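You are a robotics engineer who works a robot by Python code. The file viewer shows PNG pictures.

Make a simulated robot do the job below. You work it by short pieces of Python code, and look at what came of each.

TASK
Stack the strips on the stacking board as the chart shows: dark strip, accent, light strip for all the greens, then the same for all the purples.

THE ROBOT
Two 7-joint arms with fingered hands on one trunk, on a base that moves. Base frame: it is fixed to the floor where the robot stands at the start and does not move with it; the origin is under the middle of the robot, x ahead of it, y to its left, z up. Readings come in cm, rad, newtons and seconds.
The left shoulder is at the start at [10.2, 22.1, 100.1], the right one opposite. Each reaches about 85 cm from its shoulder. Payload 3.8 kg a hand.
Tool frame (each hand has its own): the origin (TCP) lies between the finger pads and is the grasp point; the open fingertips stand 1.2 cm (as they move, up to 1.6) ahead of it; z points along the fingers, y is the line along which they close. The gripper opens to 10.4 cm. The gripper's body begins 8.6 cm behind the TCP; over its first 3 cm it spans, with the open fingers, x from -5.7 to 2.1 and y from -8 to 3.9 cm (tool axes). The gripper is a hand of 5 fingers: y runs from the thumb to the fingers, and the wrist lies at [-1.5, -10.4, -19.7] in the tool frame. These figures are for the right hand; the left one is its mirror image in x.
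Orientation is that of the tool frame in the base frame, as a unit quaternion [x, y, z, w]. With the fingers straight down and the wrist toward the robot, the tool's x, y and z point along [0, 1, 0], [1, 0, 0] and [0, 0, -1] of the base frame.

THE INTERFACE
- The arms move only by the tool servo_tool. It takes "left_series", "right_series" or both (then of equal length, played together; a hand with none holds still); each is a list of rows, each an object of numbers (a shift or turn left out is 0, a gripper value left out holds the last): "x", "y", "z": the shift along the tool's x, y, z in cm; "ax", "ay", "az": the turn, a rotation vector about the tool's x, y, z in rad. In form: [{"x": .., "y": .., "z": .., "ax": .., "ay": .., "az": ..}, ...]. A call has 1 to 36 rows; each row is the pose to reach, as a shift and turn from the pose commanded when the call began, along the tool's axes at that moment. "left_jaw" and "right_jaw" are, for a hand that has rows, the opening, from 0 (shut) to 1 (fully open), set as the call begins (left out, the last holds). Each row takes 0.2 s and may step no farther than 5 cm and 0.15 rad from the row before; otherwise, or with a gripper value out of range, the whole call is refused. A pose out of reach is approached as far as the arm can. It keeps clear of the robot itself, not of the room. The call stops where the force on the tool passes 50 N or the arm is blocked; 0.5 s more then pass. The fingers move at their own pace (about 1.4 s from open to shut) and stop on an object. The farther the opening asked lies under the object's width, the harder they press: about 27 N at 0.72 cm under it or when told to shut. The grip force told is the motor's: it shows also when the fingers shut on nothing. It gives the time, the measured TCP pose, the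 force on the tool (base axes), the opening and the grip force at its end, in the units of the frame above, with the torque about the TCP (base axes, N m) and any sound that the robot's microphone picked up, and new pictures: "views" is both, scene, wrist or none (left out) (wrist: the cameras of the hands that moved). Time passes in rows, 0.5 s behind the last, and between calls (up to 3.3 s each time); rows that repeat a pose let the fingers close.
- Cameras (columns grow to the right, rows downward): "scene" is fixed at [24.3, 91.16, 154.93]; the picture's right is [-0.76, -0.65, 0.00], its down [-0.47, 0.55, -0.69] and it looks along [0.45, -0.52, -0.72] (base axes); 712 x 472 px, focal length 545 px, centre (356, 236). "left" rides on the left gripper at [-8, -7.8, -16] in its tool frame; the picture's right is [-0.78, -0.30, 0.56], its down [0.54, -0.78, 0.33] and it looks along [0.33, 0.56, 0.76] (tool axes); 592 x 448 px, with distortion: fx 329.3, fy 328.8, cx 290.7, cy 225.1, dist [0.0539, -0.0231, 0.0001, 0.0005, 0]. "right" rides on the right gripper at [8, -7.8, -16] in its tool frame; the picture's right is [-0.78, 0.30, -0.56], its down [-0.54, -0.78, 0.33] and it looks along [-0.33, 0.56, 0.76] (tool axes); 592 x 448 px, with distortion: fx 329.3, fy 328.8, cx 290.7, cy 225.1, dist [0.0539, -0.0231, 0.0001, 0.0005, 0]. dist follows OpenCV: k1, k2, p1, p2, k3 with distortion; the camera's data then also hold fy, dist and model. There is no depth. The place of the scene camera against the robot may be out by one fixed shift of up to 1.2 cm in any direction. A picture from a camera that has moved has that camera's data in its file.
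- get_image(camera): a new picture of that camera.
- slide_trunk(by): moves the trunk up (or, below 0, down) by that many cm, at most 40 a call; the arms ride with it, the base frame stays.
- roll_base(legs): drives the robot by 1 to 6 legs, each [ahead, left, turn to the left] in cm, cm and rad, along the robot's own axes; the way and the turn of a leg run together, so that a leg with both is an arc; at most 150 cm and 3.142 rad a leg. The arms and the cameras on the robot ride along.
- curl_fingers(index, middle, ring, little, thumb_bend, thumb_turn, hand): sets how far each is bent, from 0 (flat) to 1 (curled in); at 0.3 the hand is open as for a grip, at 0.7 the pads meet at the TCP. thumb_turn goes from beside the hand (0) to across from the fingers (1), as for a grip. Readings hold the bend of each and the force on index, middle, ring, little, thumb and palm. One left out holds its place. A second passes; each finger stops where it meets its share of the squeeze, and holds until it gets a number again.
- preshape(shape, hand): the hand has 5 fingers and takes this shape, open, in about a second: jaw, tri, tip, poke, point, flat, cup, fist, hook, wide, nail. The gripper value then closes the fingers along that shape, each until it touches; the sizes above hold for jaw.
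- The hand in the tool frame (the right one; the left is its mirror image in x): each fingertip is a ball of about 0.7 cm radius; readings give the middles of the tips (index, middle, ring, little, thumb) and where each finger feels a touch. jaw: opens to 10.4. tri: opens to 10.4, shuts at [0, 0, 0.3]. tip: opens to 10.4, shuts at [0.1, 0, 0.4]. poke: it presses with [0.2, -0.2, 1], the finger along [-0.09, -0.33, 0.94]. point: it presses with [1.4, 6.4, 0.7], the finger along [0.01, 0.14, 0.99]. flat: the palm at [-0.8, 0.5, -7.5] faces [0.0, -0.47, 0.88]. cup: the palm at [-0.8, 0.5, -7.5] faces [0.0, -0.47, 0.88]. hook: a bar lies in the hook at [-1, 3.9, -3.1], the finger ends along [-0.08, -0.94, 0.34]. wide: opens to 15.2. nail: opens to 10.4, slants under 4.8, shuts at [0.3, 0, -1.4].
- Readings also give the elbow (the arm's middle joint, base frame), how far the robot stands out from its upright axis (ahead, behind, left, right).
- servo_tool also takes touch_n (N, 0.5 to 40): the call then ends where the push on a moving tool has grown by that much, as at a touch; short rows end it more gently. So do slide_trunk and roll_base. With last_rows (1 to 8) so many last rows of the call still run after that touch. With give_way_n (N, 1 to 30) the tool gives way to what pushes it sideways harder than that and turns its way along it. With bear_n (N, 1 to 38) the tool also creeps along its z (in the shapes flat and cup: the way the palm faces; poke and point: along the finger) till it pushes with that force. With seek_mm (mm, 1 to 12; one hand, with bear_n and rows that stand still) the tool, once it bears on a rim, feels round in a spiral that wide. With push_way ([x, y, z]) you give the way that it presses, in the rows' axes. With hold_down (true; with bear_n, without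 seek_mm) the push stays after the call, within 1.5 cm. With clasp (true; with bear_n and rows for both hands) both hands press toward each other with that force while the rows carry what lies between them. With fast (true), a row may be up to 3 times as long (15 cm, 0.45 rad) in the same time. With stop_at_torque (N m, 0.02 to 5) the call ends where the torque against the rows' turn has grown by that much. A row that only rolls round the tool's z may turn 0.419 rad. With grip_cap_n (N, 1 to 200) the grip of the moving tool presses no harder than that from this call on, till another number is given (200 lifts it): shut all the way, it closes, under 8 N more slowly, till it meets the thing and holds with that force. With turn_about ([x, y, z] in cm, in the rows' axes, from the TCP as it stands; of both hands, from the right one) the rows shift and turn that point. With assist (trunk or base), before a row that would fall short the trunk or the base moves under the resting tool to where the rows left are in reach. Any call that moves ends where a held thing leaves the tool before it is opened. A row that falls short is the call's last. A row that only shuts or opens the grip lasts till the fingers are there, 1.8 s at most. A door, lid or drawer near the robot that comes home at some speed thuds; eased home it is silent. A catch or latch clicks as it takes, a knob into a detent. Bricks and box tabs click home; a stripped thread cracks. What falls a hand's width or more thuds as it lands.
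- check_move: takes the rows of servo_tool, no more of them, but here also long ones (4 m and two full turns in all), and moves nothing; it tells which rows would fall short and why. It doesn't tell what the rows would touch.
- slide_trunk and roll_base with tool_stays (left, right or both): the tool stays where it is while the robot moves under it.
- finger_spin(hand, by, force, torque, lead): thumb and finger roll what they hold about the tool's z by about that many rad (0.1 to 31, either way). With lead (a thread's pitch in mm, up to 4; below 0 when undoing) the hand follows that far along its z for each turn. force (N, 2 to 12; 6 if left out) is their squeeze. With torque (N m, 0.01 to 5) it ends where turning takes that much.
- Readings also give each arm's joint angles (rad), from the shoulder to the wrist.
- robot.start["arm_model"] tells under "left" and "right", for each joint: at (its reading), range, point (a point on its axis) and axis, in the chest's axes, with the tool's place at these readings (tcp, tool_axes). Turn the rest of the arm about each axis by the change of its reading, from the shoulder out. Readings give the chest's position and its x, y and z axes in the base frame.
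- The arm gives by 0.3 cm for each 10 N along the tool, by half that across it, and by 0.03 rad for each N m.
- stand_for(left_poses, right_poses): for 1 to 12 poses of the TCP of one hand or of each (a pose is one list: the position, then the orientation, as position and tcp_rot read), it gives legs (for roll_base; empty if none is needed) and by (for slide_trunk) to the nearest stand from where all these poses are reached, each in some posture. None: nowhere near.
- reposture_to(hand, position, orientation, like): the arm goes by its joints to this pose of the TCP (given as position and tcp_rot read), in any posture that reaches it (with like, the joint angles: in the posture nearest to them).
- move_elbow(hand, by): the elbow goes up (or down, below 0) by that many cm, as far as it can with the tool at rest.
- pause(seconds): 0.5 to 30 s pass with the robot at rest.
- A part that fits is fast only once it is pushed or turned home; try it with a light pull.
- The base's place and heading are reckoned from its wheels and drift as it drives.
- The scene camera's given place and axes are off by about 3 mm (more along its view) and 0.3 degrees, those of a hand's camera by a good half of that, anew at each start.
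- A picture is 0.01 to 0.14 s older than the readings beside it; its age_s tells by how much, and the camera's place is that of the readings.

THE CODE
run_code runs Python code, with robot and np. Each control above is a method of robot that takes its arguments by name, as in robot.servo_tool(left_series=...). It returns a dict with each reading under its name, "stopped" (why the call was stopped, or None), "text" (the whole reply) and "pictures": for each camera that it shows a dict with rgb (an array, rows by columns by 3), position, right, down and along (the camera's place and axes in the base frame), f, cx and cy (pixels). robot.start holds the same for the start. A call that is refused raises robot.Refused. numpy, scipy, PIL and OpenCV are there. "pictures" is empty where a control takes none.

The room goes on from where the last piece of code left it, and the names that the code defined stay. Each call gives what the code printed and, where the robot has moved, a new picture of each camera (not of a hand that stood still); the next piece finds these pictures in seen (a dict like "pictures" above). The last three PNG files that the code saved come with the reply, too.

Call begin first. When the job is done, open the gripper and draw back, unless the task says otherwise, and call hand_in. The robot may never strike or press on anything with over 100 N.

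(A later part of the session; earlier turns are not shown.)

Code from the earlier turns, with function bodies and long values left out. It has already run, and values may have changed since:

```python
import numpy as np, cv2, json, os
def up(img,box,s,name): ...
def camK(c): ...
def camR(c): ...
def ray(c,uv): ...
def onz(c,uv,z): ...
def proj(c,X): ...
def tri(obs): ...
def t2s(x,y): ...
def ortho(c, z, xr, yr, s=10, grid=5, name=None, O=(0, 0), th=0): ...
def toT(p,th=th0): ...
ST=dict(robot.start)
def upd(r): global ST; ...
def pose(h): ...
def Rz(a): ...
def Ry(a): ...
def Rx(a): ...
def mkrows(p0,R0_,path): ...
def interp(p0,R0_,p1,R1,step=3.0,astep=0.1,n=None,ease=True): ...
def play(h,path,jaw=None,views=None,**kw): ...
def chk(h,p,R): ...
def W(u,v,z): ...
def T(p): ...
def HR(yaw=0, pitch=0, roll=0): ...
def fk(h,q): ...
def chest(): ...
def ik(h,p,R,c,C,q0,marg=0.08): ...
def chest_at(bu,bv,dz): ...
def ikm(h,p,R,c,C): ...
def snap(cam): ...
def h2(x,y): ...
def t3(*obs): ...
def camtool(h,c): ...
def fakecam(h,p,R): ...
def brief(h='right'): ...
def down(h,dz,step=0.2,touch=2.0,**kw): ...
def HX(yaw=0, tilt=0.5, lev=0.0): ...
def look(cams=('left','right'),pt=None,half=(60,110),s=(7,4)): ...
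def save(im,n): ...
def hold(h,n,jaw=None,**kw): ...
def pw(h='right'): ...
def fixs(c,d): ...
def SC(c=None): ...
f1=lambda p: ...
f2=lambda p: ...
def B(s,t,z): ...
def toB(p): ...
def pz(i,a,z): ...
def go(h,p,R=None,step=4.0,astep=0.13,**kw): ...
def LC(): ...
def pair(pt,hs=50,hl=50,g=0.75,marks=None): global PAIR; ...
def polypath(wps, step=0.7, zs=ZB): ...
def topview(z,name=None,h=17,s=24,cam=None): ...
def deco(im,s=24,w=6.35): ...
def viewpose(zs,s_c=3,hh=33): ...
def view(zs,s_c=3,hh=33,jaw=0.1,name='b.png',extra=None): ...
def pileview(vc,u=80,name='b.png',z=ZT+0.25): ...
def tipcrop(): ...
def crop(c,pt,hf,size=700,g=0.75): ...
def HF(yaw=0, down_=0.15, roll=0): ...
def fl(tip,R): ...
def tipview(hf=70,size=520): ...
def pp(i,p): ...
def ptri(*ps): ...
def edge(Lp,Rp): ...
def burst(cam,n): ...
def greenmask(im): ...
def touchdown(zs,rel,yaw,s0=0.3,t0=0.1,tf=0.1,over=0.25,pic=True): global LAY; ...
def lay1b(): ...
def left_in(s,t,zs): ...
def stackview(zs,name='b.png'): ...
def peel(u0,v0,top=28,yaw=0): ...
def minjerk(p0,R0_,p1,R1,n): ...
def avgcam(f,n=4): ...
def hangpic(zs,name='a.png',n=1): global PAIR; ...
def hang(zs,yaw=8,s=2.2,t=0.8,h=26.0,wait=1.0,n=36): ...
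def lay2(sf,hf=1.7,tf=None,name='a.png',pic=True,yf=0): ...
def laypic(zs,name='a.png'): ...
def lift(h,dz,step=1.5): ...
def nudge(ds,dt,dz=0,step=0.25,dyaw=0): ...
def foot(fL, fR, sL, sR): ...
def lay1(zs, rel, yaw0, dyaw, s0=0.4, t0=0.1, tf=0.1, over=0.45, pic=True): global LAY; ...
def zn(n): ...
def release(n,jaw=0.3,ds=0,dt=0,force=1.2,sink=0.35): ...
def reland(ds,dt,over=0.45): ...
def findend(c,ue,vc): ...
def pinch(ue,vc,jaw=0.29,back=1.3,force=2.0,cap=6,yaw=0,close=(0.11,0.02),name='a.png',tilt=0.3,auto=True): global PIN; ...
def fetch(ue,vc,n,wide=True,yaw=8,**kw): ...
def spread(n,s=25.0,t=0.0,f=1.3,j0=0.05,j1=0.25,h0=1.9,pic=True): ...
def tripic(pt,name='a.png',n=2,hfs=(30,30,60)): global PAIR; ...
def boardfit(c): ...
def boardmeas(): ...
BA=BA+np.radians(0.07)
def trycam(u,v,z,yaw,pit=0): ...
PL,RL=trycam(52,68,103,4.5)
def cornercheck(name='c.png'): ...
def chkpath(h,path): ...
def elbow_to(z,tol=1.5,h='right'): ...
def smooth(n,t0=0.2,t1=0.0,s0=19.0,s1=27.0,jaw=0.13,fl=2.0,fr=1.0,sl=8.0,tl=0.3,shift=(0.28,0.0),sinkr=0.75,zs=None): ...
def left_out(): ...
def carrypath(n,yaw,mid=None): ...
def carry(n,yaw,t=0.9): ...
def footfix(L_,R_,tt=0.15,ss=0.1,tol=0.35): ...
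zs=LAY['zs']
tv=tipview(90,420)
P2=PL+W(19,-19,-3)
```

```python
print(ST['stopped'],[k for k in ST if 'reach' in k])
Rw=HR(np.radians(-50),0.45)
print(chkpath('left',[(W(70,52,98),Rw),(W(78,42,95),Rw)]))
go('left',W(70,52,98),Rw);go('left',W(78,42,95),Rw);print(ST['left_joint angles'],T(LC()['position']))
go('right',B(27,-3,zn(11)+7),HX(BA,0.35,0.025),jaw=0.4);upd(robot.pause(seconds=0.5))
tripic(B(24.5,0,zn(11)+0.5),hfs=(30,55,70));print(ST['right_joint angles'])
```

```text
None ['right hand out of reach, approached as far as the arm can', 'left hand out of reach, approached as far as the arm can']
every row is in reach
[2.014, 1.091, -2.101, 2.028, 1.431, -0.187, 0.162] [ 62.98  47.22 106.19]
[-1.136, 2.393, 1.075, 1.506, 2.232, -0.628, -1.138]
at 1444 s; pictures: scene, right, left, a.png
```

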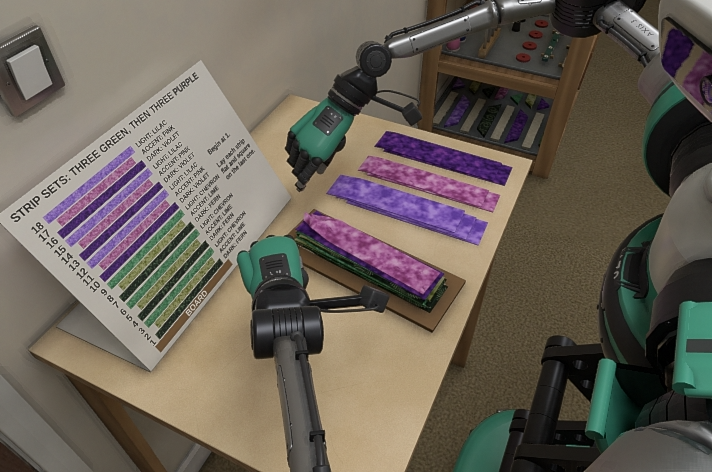

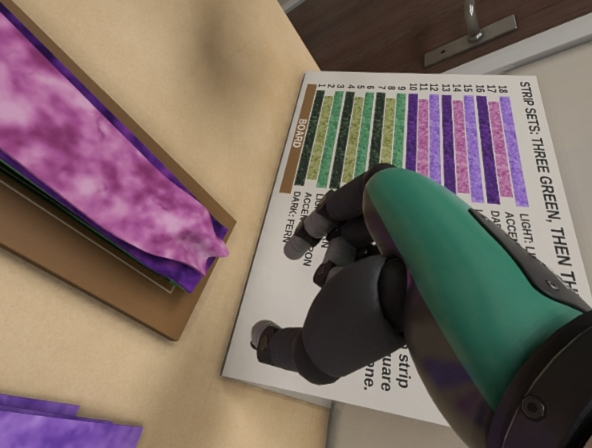

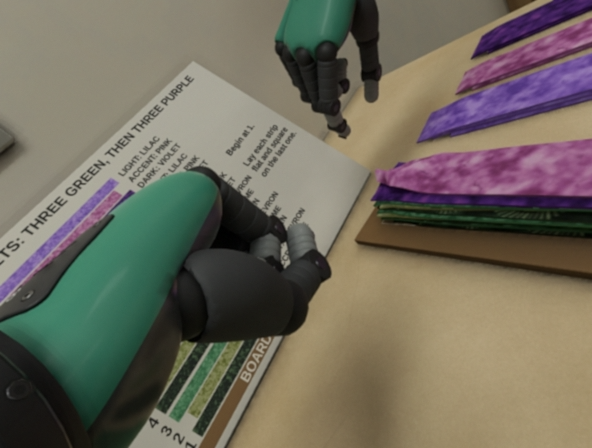

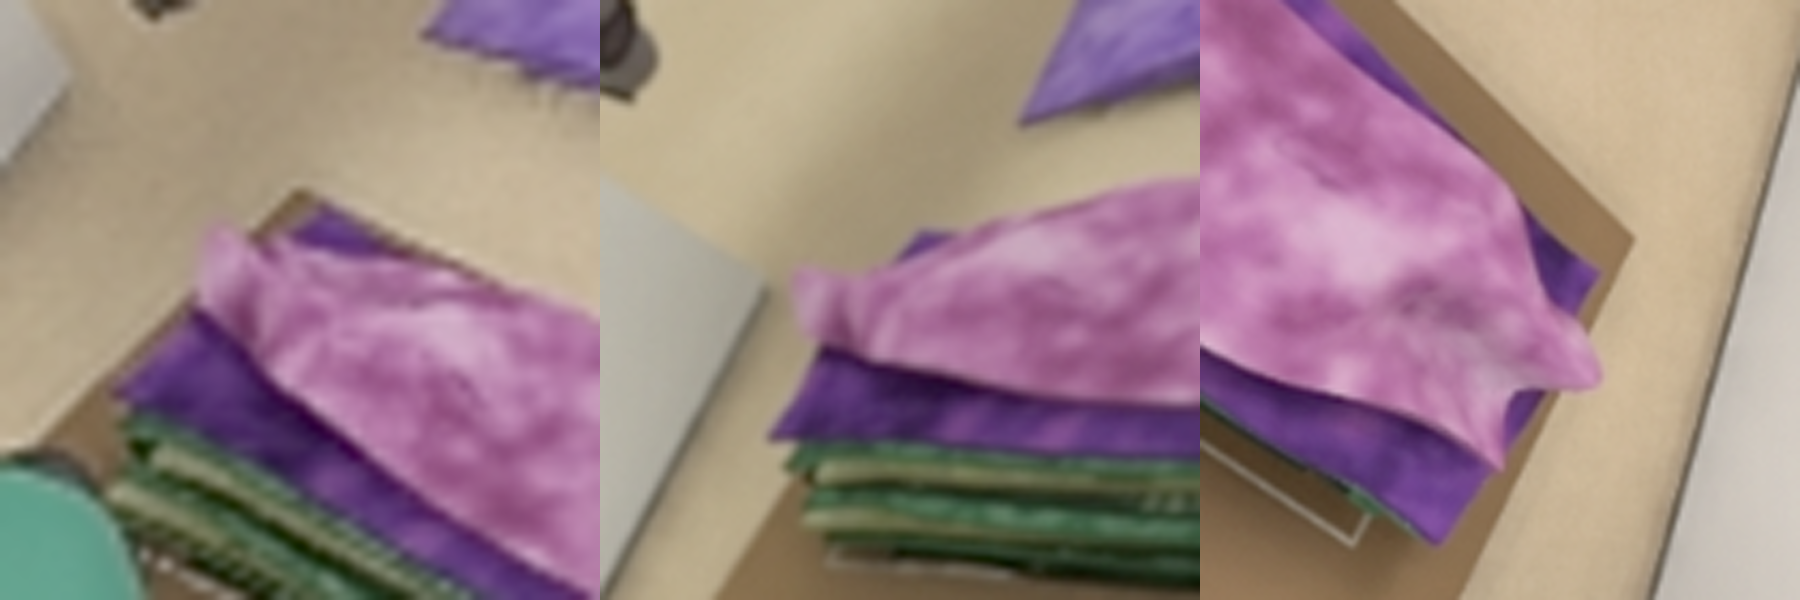

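```python
def unflip():
    if ST['right_joint angles'][1]<1.3: return
    p,R=pose('right')
    if p[2]<100: go('right',np.r_[p[:2],100],R)
    for p,tl in [((68,5,112),0.4),((65,-8,110),0.5),((68,-10,102),0.7)]: go('right',W(*p),HX(0,tl,0.025))
    elbow_to(97,0.5)
    go('right',W(79,8,99),HX(0,0.4,0.025))
    elbow_to(102)
go('left',W(70,52,98),Rw)
unflip()
smooth(11,t0=-0.5,t1=-0.1,s0=17.5,s1=27.5,tl=0.0,sinkr=0.45,fr=1.2,shift=(0.1,0.05),zs=zn(11)-0.05)
```

```text
elbow [ 31.7 -13.1  97.5] [0.122, 0.869, 0.698, 1.885, 1.714, -1.696, -1.691]
elbow [ 45.4 -10.4 101.3] [0.848, 0.819, -0.281, 1.716, 1.517, -1.545, -1.22]
left tip [ 7.36  0.09 86.53] [2.0, -0.1, 1.7]
right [27.47 -0.07 86.82] [-0.4, 1.2, 1.2] left [-1.3, 0.0, 2.0] elbow [50.79 -0.56 97.97]
at 1489 s; pictures: scene, right, left, b.png
```

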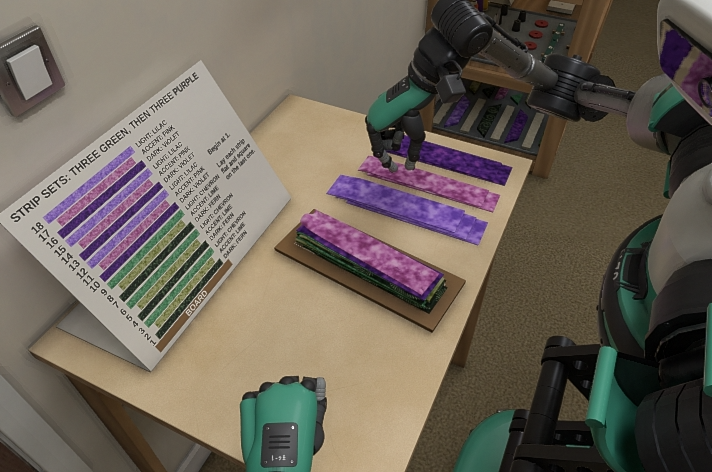

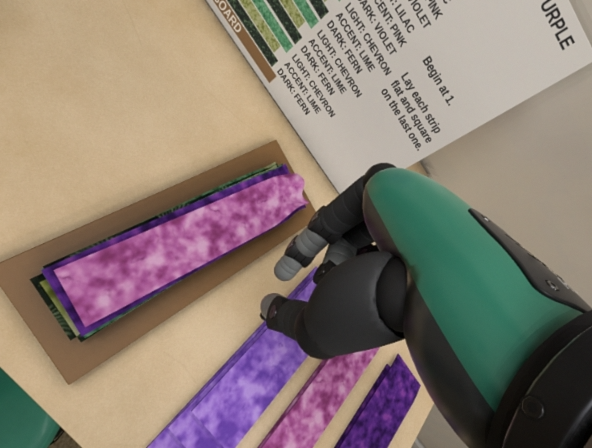

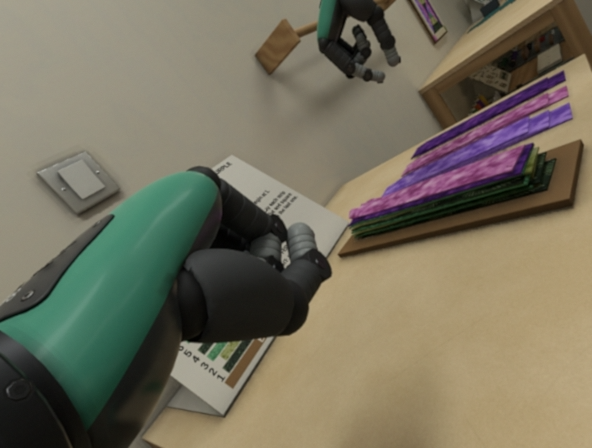

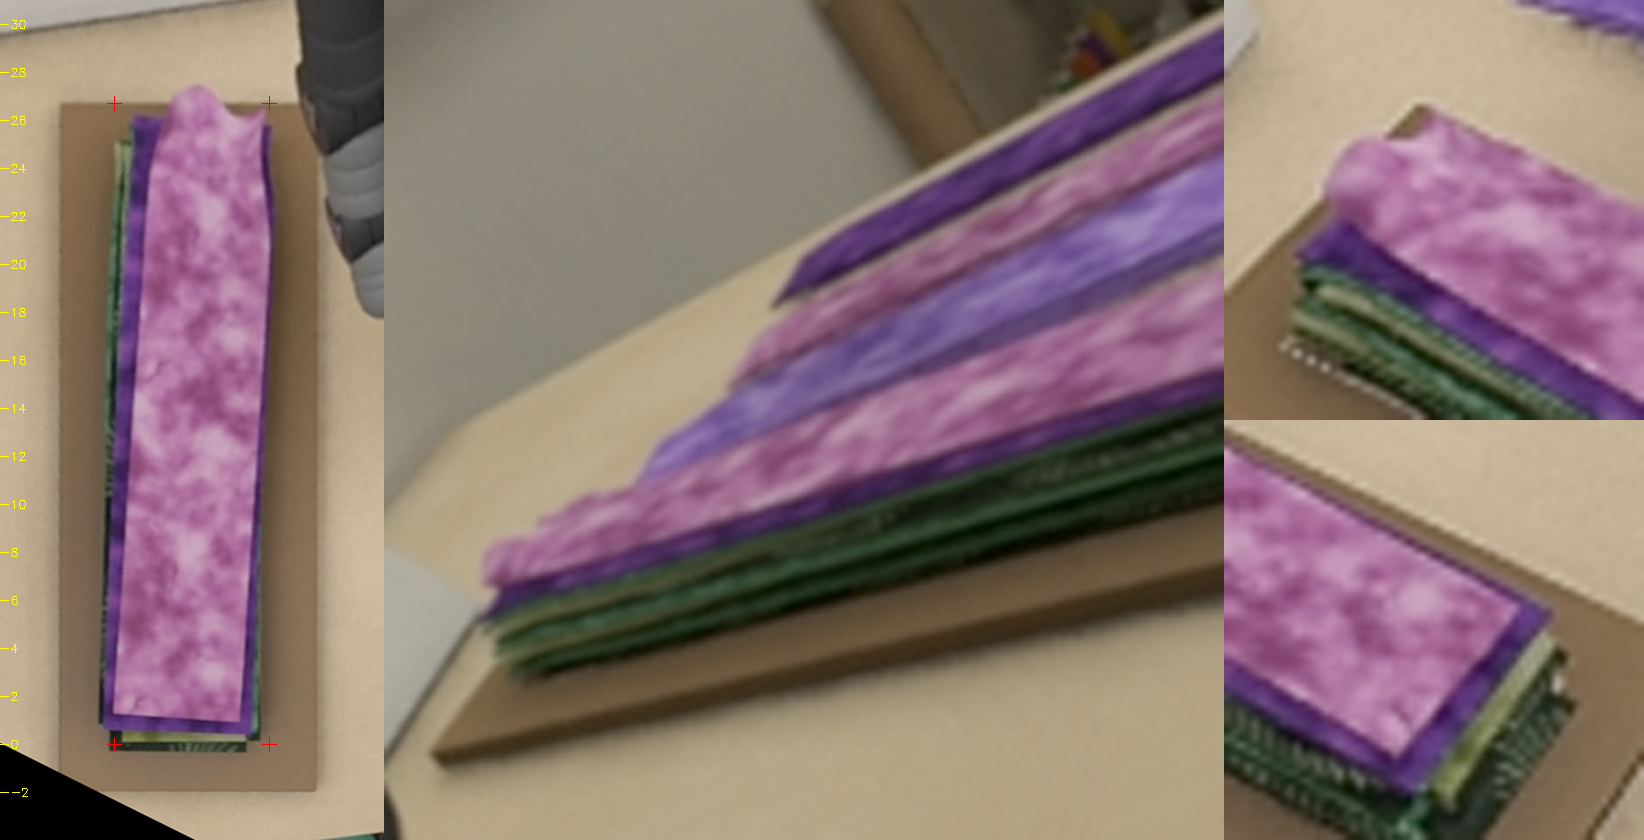

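```python
smooth(11,t0=-0.2,t1=0.1,s0=20.0,s1=27.5,jaw=0.01,tl=0.3,sinkr=0.45,fr=1.2,shift=(-0.1,-0.35),zs=zn(11)-0.05)
```

```text
left tip [ 7.68  0.08 86.47] [-0.8, 1.1, 1.4]
right [27.52  0.03 86.82] [0.2, 0.3, -0.5] left [0.3, 0.3, 1.5] elbow [ 51.55  -2.5  100.21]
at 1524 s; pictures: scene, left, b.png
```

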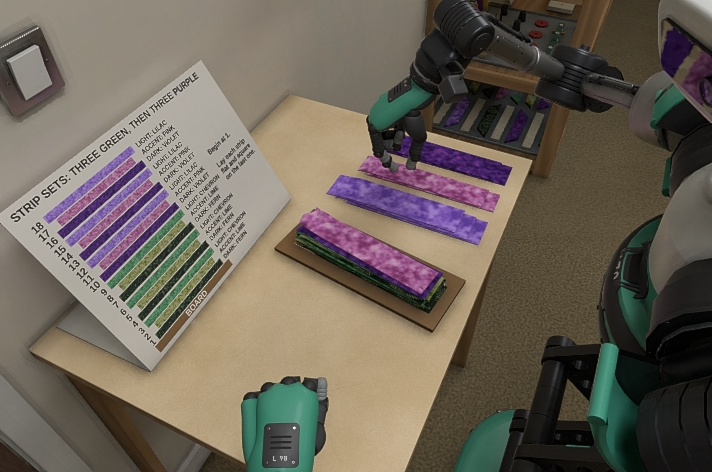

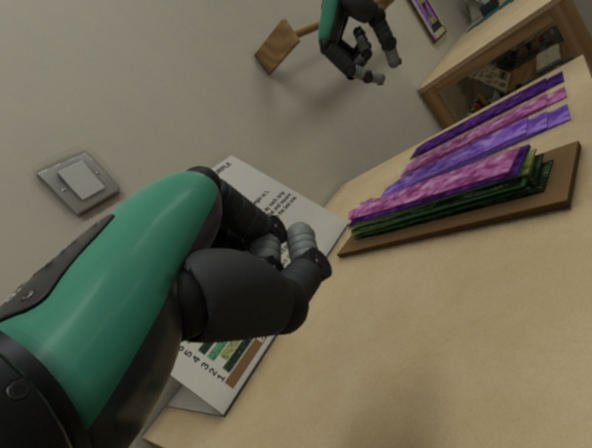

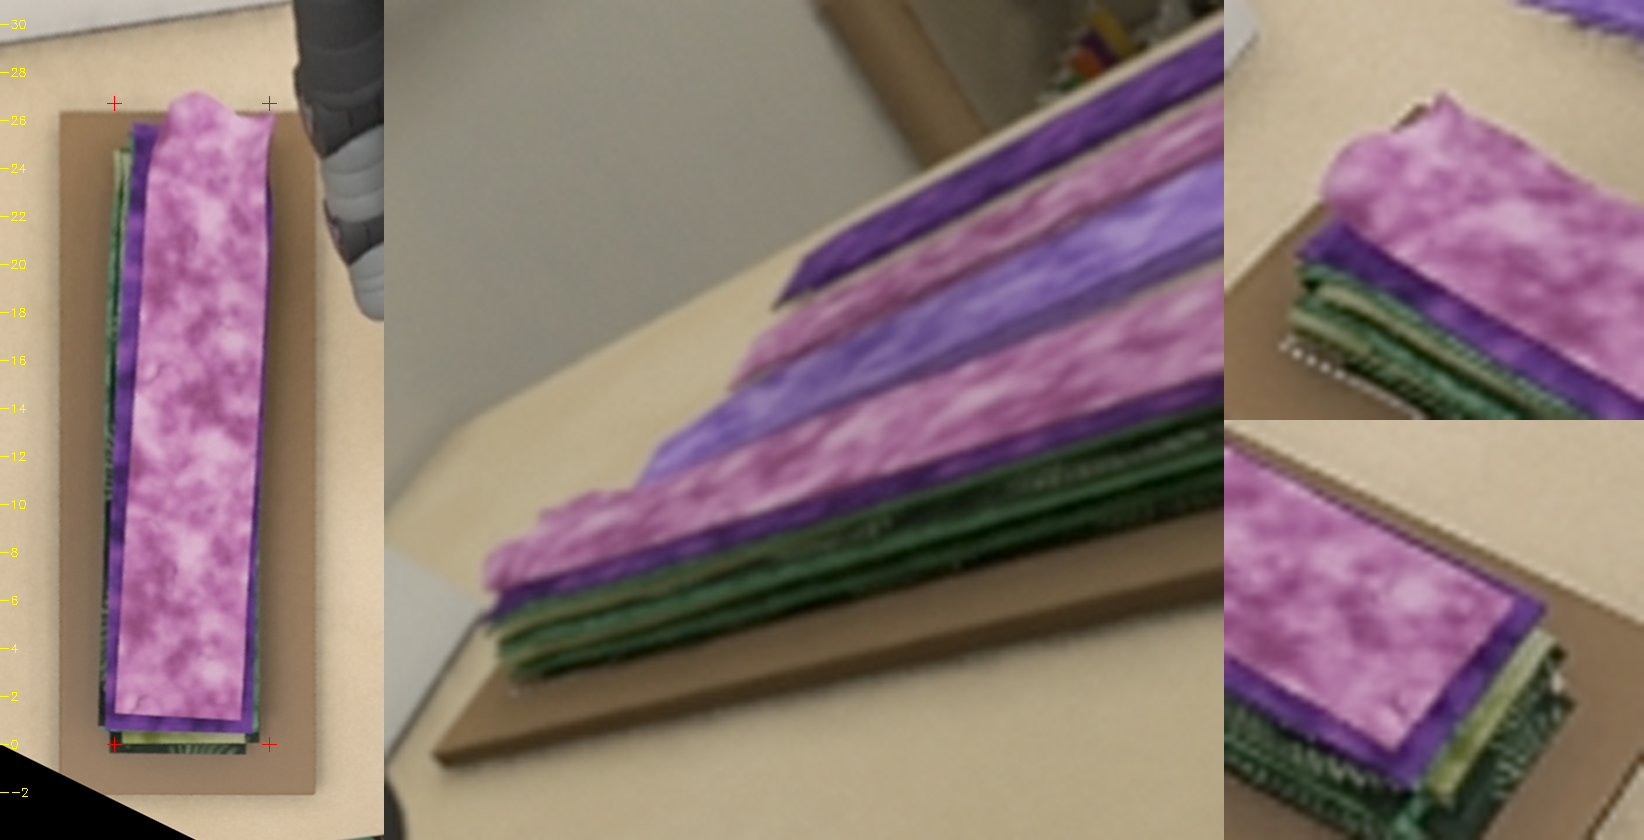

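```python
def closelook(n,s=25.5):
    go('left',W(70,52,98),Rw);go('left',W(78,42,95),Rw)
    go('right',B(27,-1,zn(n)+6),HX(BA,0.15,0.025),jaw=0.5);upd(robot.pause(seconds=0.5))
    tripic(B(s,0,zn(n)+0.3),hfs=(24,42,60))
closelook(11)
```

```text
at 1531 s; pictures: scene, right, left, a.png
```

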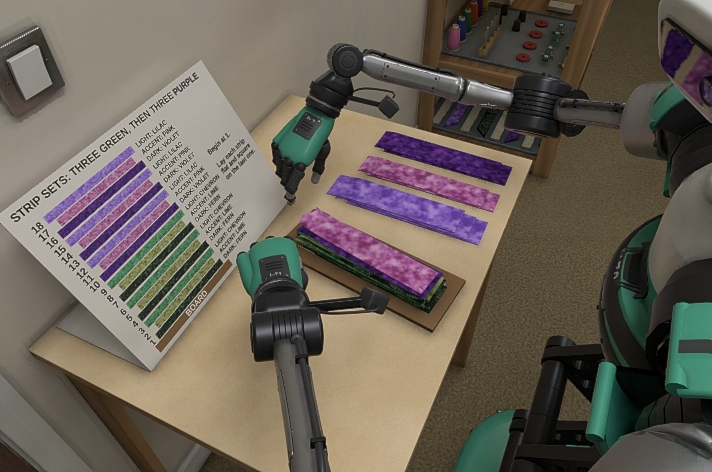

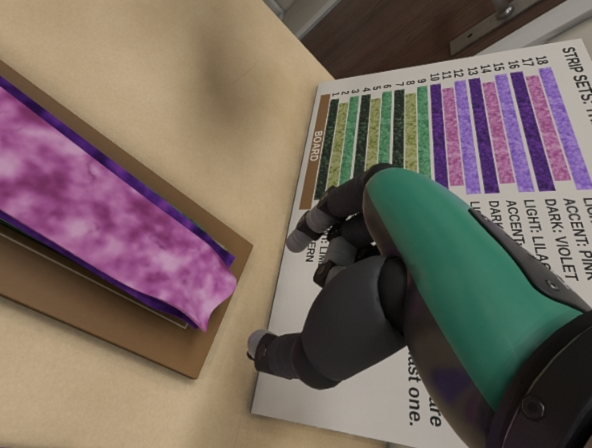

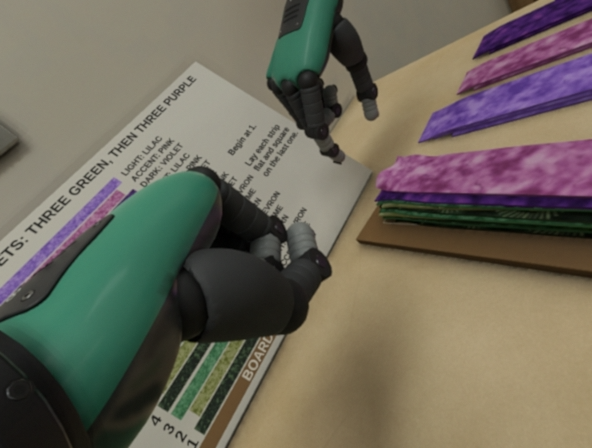

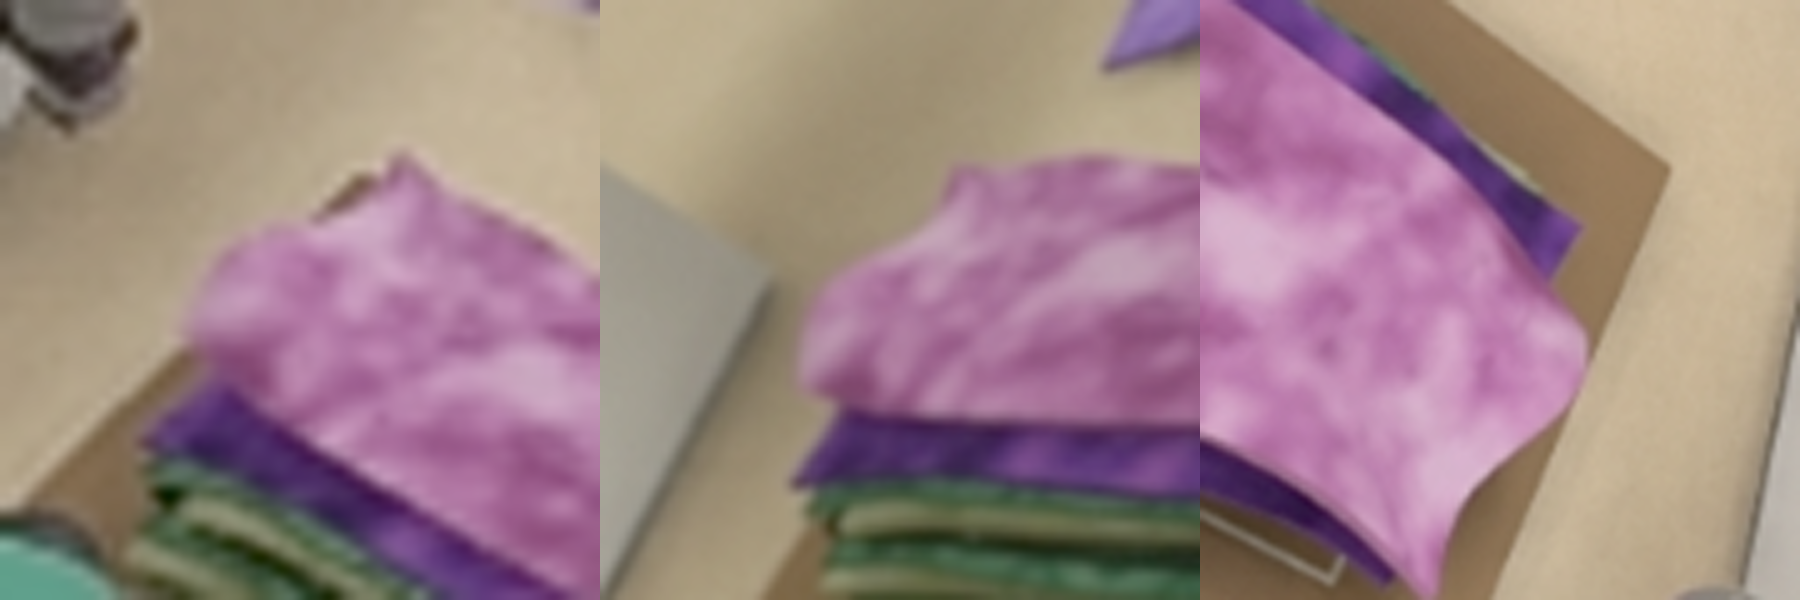

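```python
for nm,a in dict(L=((186,335),(802,385),None),ridge=((250,240),(825,295),(1585,360)),valley=((355,205),(938,212),(1470,490)),R=((403,150),(955,168),(1432,600)),violetL=((140,443),(793,487),(1582,228)),edge=((310,440),(925,420),(1470,190))).items():
    print(nm,ptri(*a))
```

```text
L (array([26.86,  1.28, 87.01]), array([-0.3,  0.3,  0.3, -0.5]))
ridge (array([26.83, -0.19, 87.6 ]), array([-0.5,  0.7,  0.9, -1.2,  0.9,  0.1]))
valley (array([26.38, -2.31, 86.98]), array([0.5, 0. , 0.1, 0.4, 1.5, 0.1]))
R (array([26.68, -3.65, 86.83]), array([-0.2,  0.2,  1.9, -0.5,  2.9, -0.3]))
violetL (array([26.83,  2.48, 85.91]), array([-0.1,  0.1,  1.6, -0.2,  2.1, -0.2]))
edge (array([24.57,  1.56, 86.41]), array([-0.6,  0.2,  0.7, -0.8, -0. , -0.1]))
at 1531 s; pictures: none, as the robot has not moved
```

```python
def slide(n,s,t,ds,dt,jaw=0.1,h=0.55,zs=None):
    if zs is None: zs=zn(n)
    RF=HX(BA,0.3,0.025)
    go('right',B(s,t,zs+5),RF,jaw=jaw);go('right',B(s,t,zs+1.8),RF,step=1.2);go('right',B(s,t,zs+h),RF,step=0.25)
    print(toB(pose('right')[0]),ST['right_contact_force'])
    go('right',B(s+ds,t+dt,zs+h),RF,step=0.1);print(toB(pose('right')[0]),ST['right_contact_force'])
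    lift('right',1.5,0.4);lift('right',4)
go('left',W(70,52,98),Rw);p,R=pose('left');play('left',interp(p,R,PL,RL,4.0,0.13))
slide(11,21.5,-0.9,-0.15,0.75,h=0.4)
stackview(zn(11)-0.1)
```

```text
[21.47 -1.03 87.24] [-0.6, -0.9, -0.1]
[21.25 -0.12 87.31] [0.0, -0.2, -0.8]
at 1548 s; pictures: scene, right, left, b.png
```

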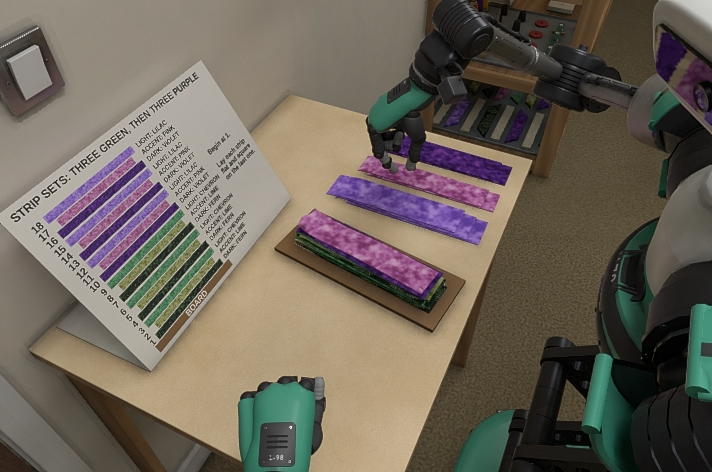

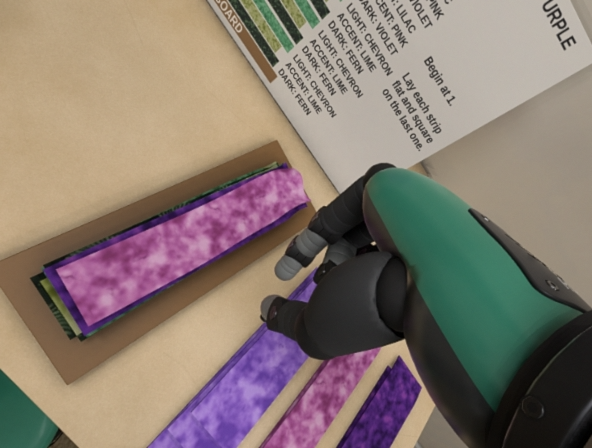

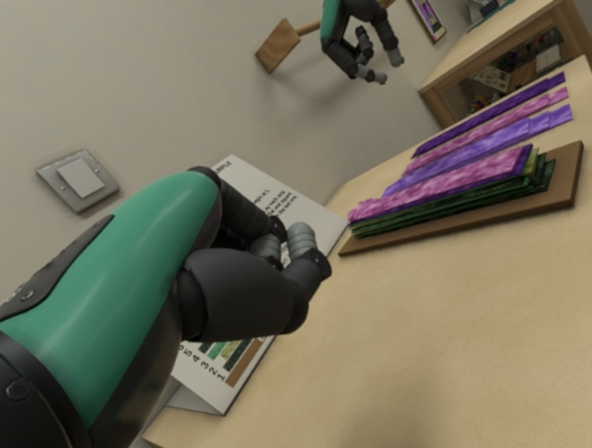

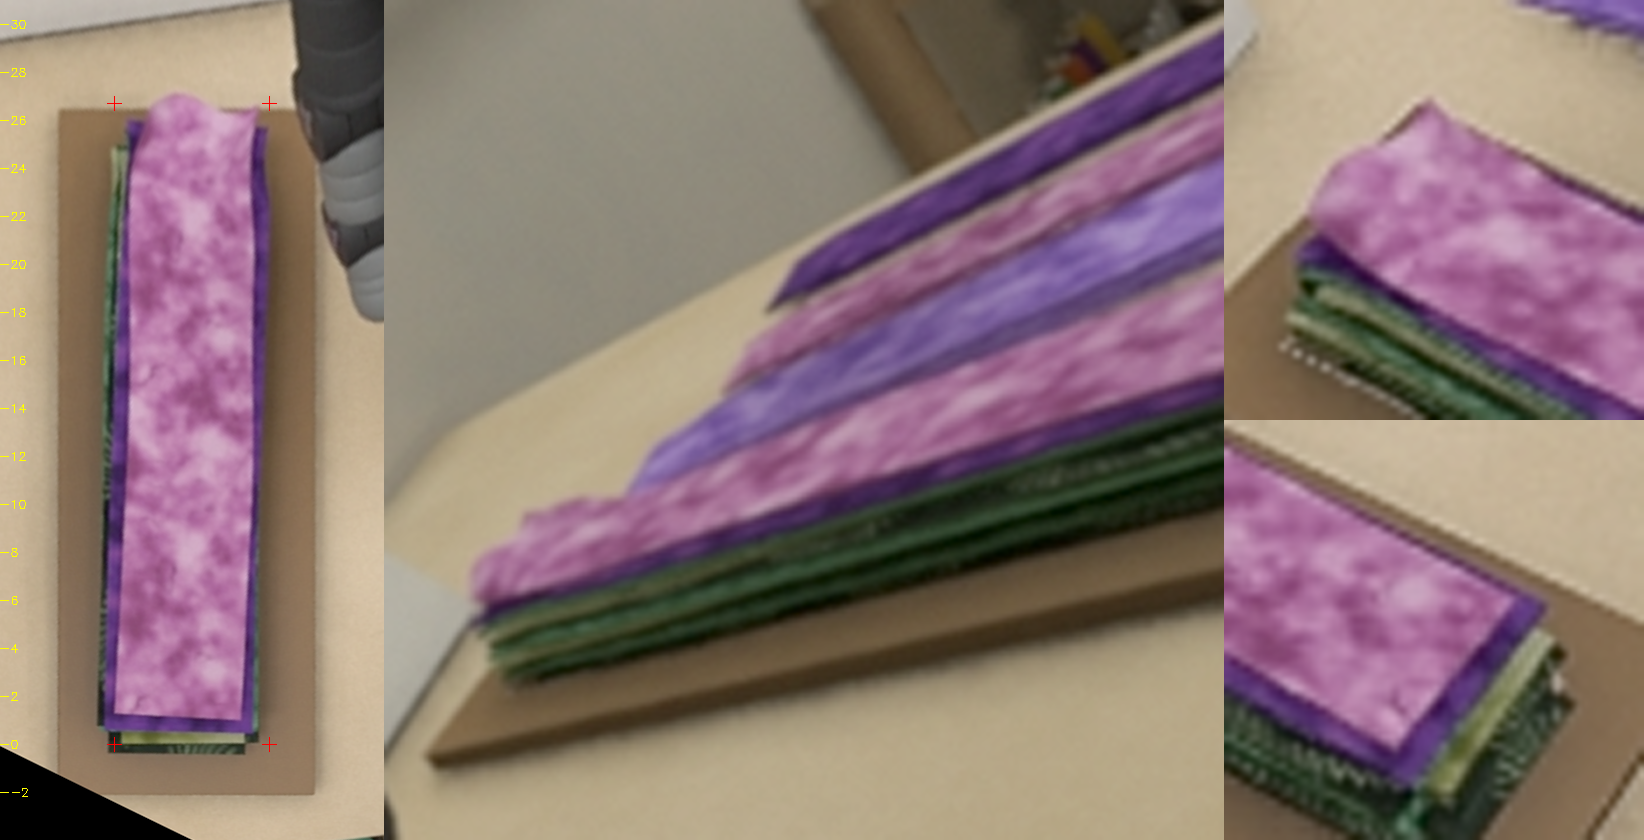

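```python
print(chkpath('right',[(B(4,0.6,zn(11)+5),HX(BA,0.3,0.025)),(B(3.3,0.4,zn(11)),HX(BA,0.3,0.025))]))
slide(11,4.0,0.6,-0.75,-0.15,h=0.2);print(T(ST['right_elbow']),ST['right_joint angles'])
stackview(zn(11)-0.1)
```

```text
every row is in reach
[ 3.9   0.61 87.12] [0.3, 0.3, 2.0]
[ 3.28  0.4  87.1 ] [1.1, -0.3, 1.6]
[ 43.67 -12.37 102.77] [0.899, 0.977, -0.866, 2.412, 1.161, -1.148, -0.297]
at 1564 s; pictures: scene, b.png
```

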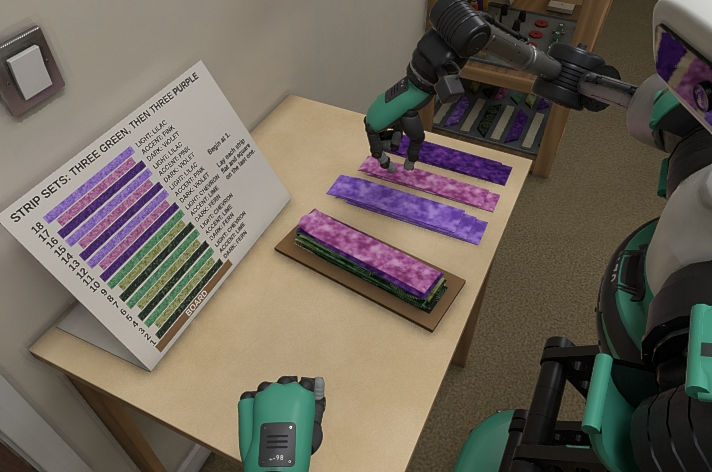

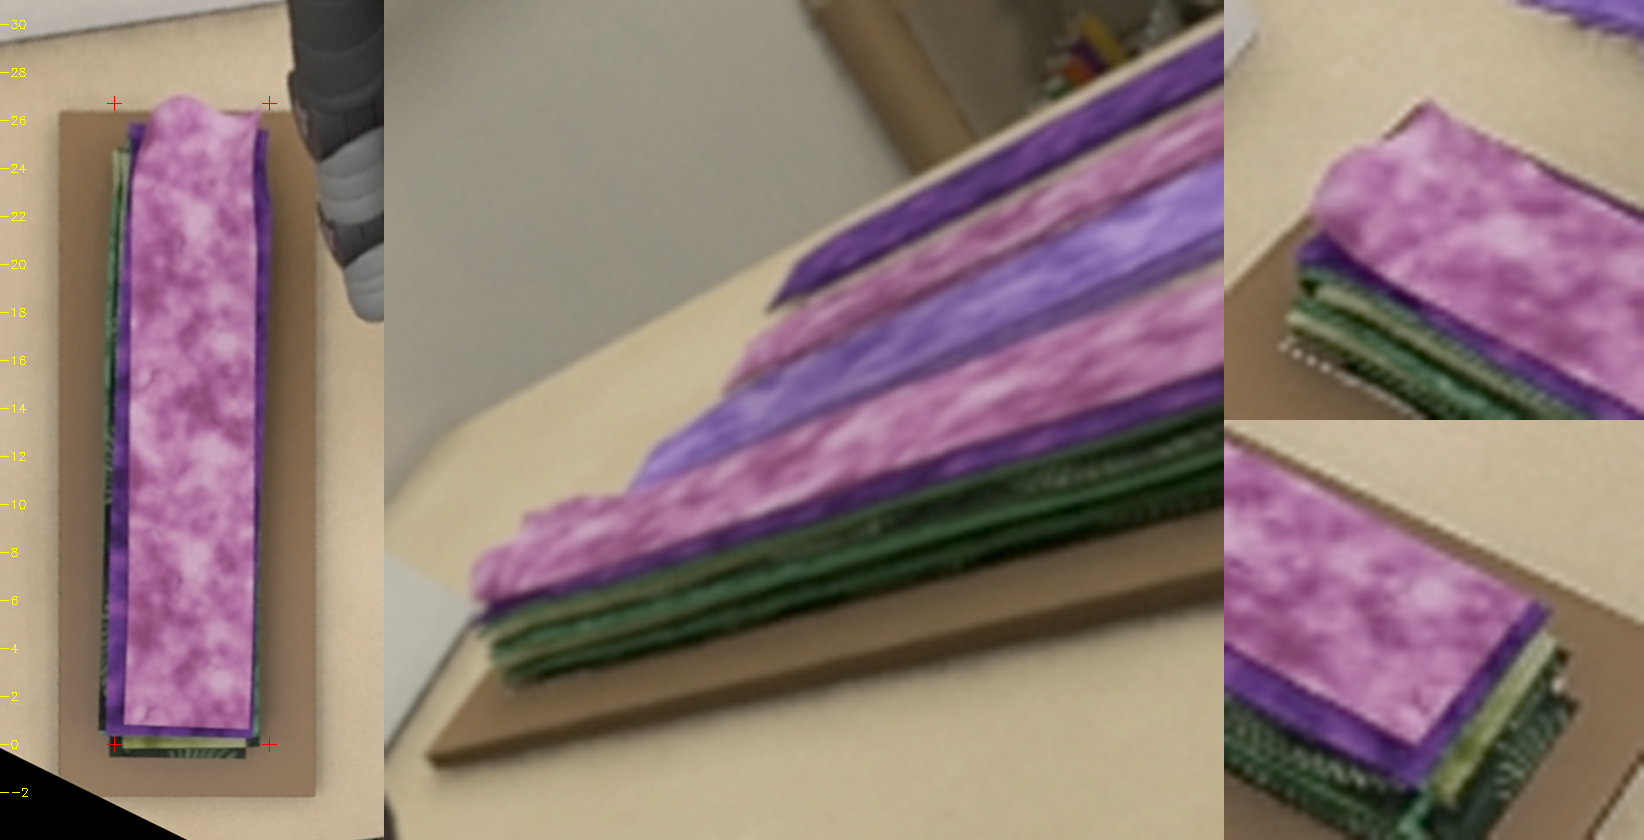

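```python
spread(11,s=25.3,t=0.1,f=3.0,j0=0.02,j1=0.2)
```

```text
[25.51  0.05  0.02] [-0.2, 0.5, 3.4]
[25.38  0.15 -0.72] [-0.4, -1.0, 3.4]
at 1583 s; pictures: scene, b.png
```

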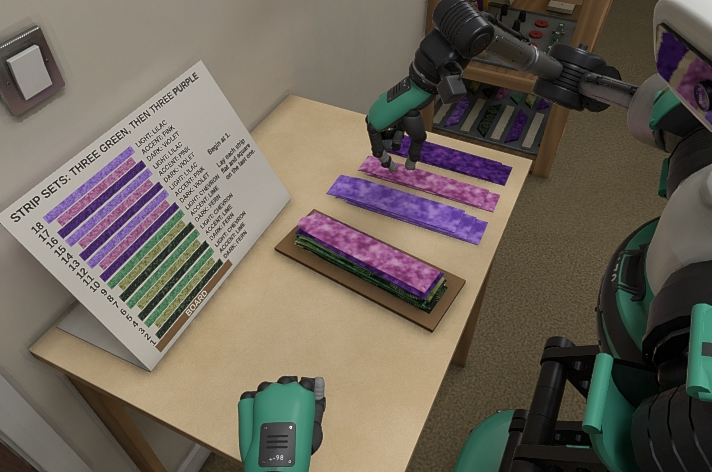

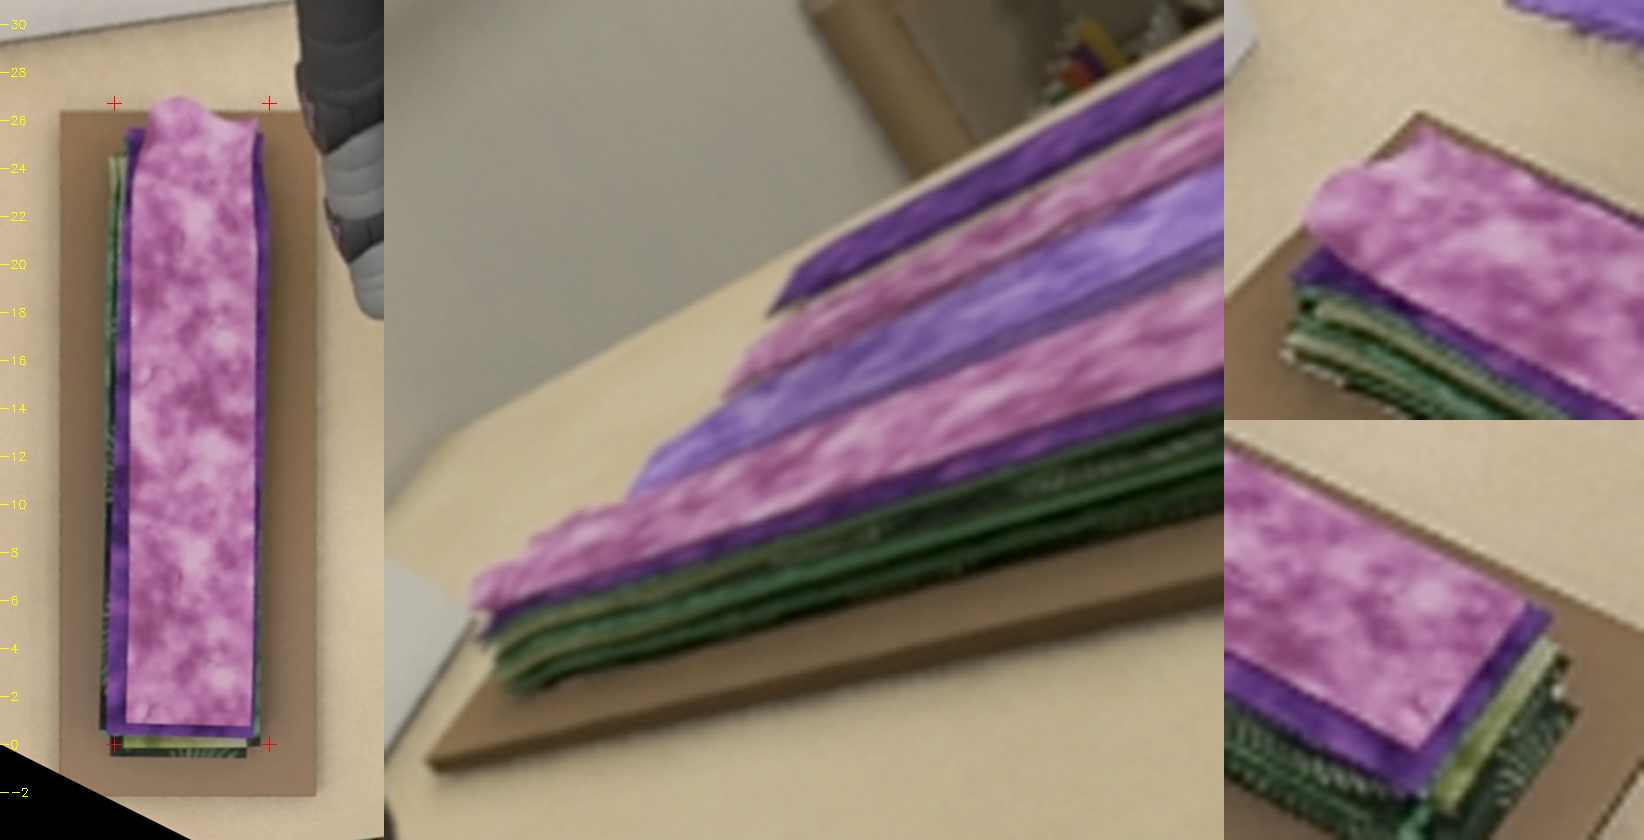

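```python
go('right',W(79,10,99),HX(0,0.3,0.025));elbow_to(104,2.5)
ok=pinch(87.9,7.75,jaw=0.29,back=1.35,force=2.3,close=(0.02,),name='c.png');print(ok,T(ST['right_elbow']),ST['right_joint angles'])
if ok: carry(11,20)
```

```text
elbow [ 46.3 -11.8 104.7] [1.052, 0.902, -0.572, 1.656, 1.656, -1.464, -1.134]
end 87.9 7.8 width 6.5
STOPPED: stopped in row 12 (right hand): the force on the tool changed by as much as was asked; the commanded pose now lies on the row's line, as far along as the tool got
right pos [86.57  7.76 83.17] F [-0.6, 0.4, 2.8] w 0.59 gf 6.0 ff [0.0, 0.1, 0.0, 0.0, 0.0, 0.0] tips [0.04, 0.63, 0.3] [0.08, -1.06, 0.2] t 1595.0
right pos [85.66  7.77 87.78] F [0.4, 0.2, -0.5] w 0.01 gf 1.8 ff [0.0, 0.0, 0.0, 0.1, 0.0, 0.1] tips [0.17, 0.49, 0.44] [-0.03, -1.12, 0.28] t 1597.6
True [ 45.1  -10.42 100.63] [0.848, 0.846, -0.578, 1.489, 1.56, -1.119, -1.541]
right pos [85.64  7.76 87.77] F [0.3, -0.3, -0.1] w 0.0 gf 3.6 ff [0.1, 0.0, 0.0, 0.0, 0.0, 0.0] tips [0.05, 0.51, 0.52] [-0.03, -1.12, 0.28] t 1598.8
right pos [ 65.65   7.87 110.48] F [0.1, 0.0, 0.0] w 0.0 gf 3.6 ff [0.0, 0.1, 0.0, 0.0, 0.0, 0.1] tips [0.16, 0.61, 0.59] [0.02, -1.06, 0.34] t 1605.5
after peel [0.162, 1.494, 0.468, 2.194, 2.094, -1.243, -1.086] [ 32.33 -18.59 113.81]
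every row is in reach
elbow [ 34.2 -18.1 110.1] [0.483, 1.351, 0.201, 2.196, 1.988, -1.36, -1.025]
every row is in reach
elbow [ 36.3 -16.8 106.7] [0.586, 1.196, 0.169, 2.196, 1.89, -1.496, -0.97]
every row is in reach
TCP [  2.64   0.79 112.54]
hang [1.293, 0.763, -0.552, 2.283, 1.67, -1.504, -0.56] [ 51.1   -8.5  107.97]
at 1620 s; pictures: scene, right, c.png, a.png
```

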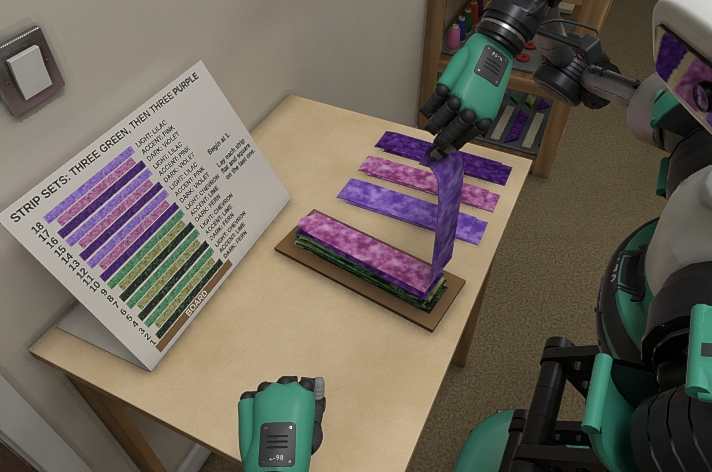

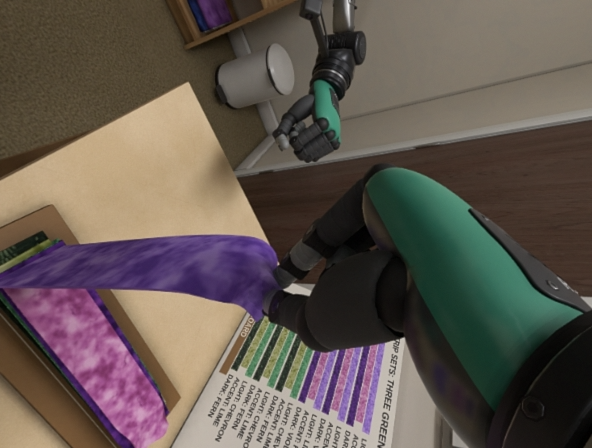

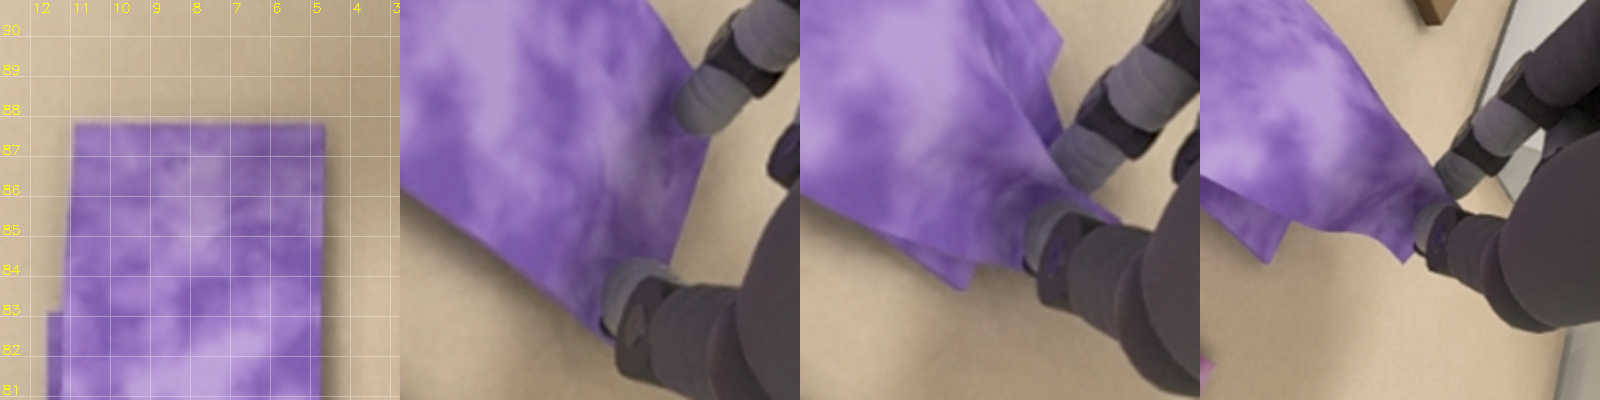

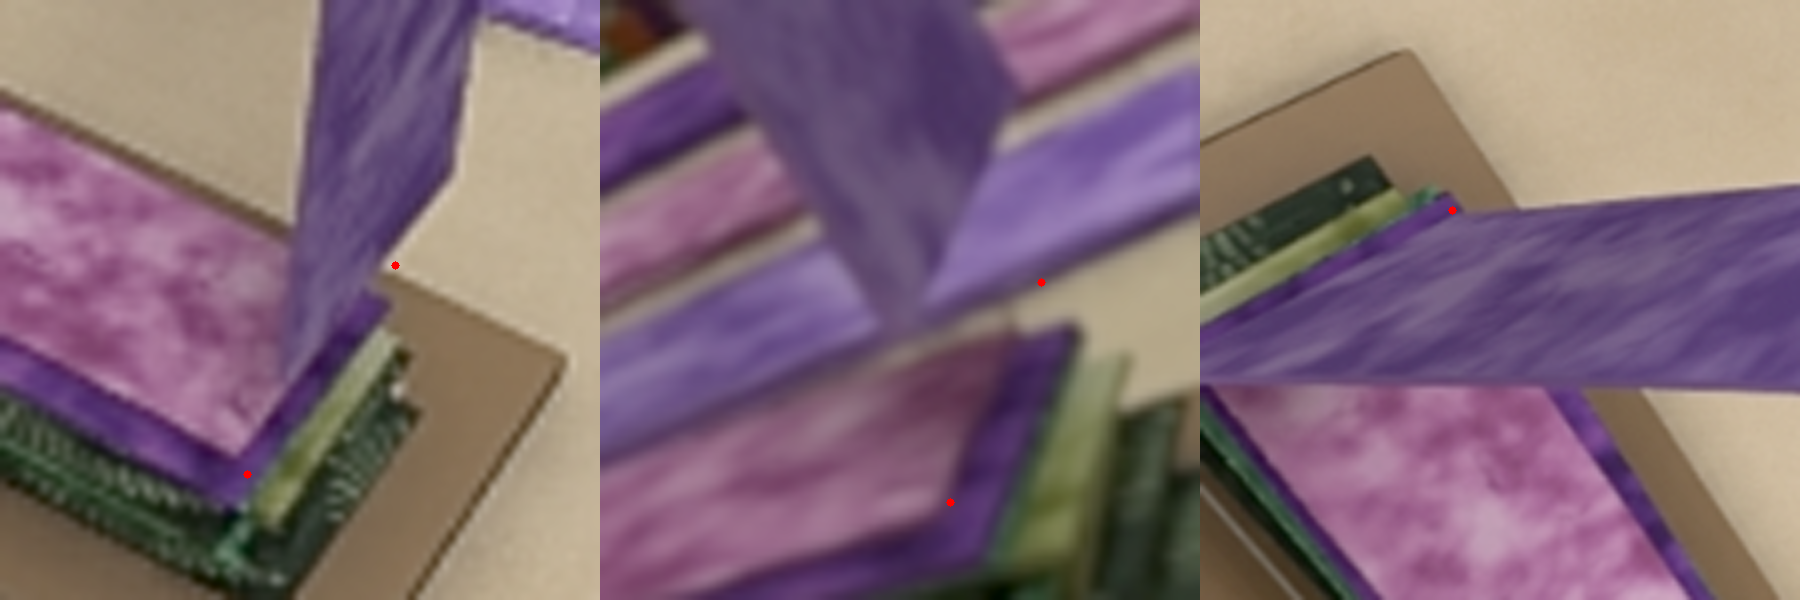

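```python
rel,tw,st=foot([(282,383),(903,350)],[(456,173),(1018,88)],[(236,460),(944,518)],[(363,283),(1018,318)])
print(ptri((228,515),(982,562),None),ptri((390,305),(1078,325),None))
if abs(tw)<9: lay1(st[2],rel,20,tw,s0=0.2,t0=0.15)
```

```text
foot [ 0.55  2.2  88.57] [-0.06 -3.92 89.3 ] res 0.1 twist 5.7 rel [ -2.39  -1.64 -23.61] | stack [ 1.02  2.67 86.3 ] [ 0.93 -2.56 86.57]
(array([ 0.56,  3.72, 85.99]), array([ 0.6,  0.1, -1.1,  0.5])) (array([ 0.38, -2.74, 86.07]), array([ 0.2,  0.1, -0.4,  0.2]))
touch [ 0.09 -0.25  0.01]
TCP [ 10.6    1.72 105.16]
at 1632 s; pictures: scene, right, a.png
```

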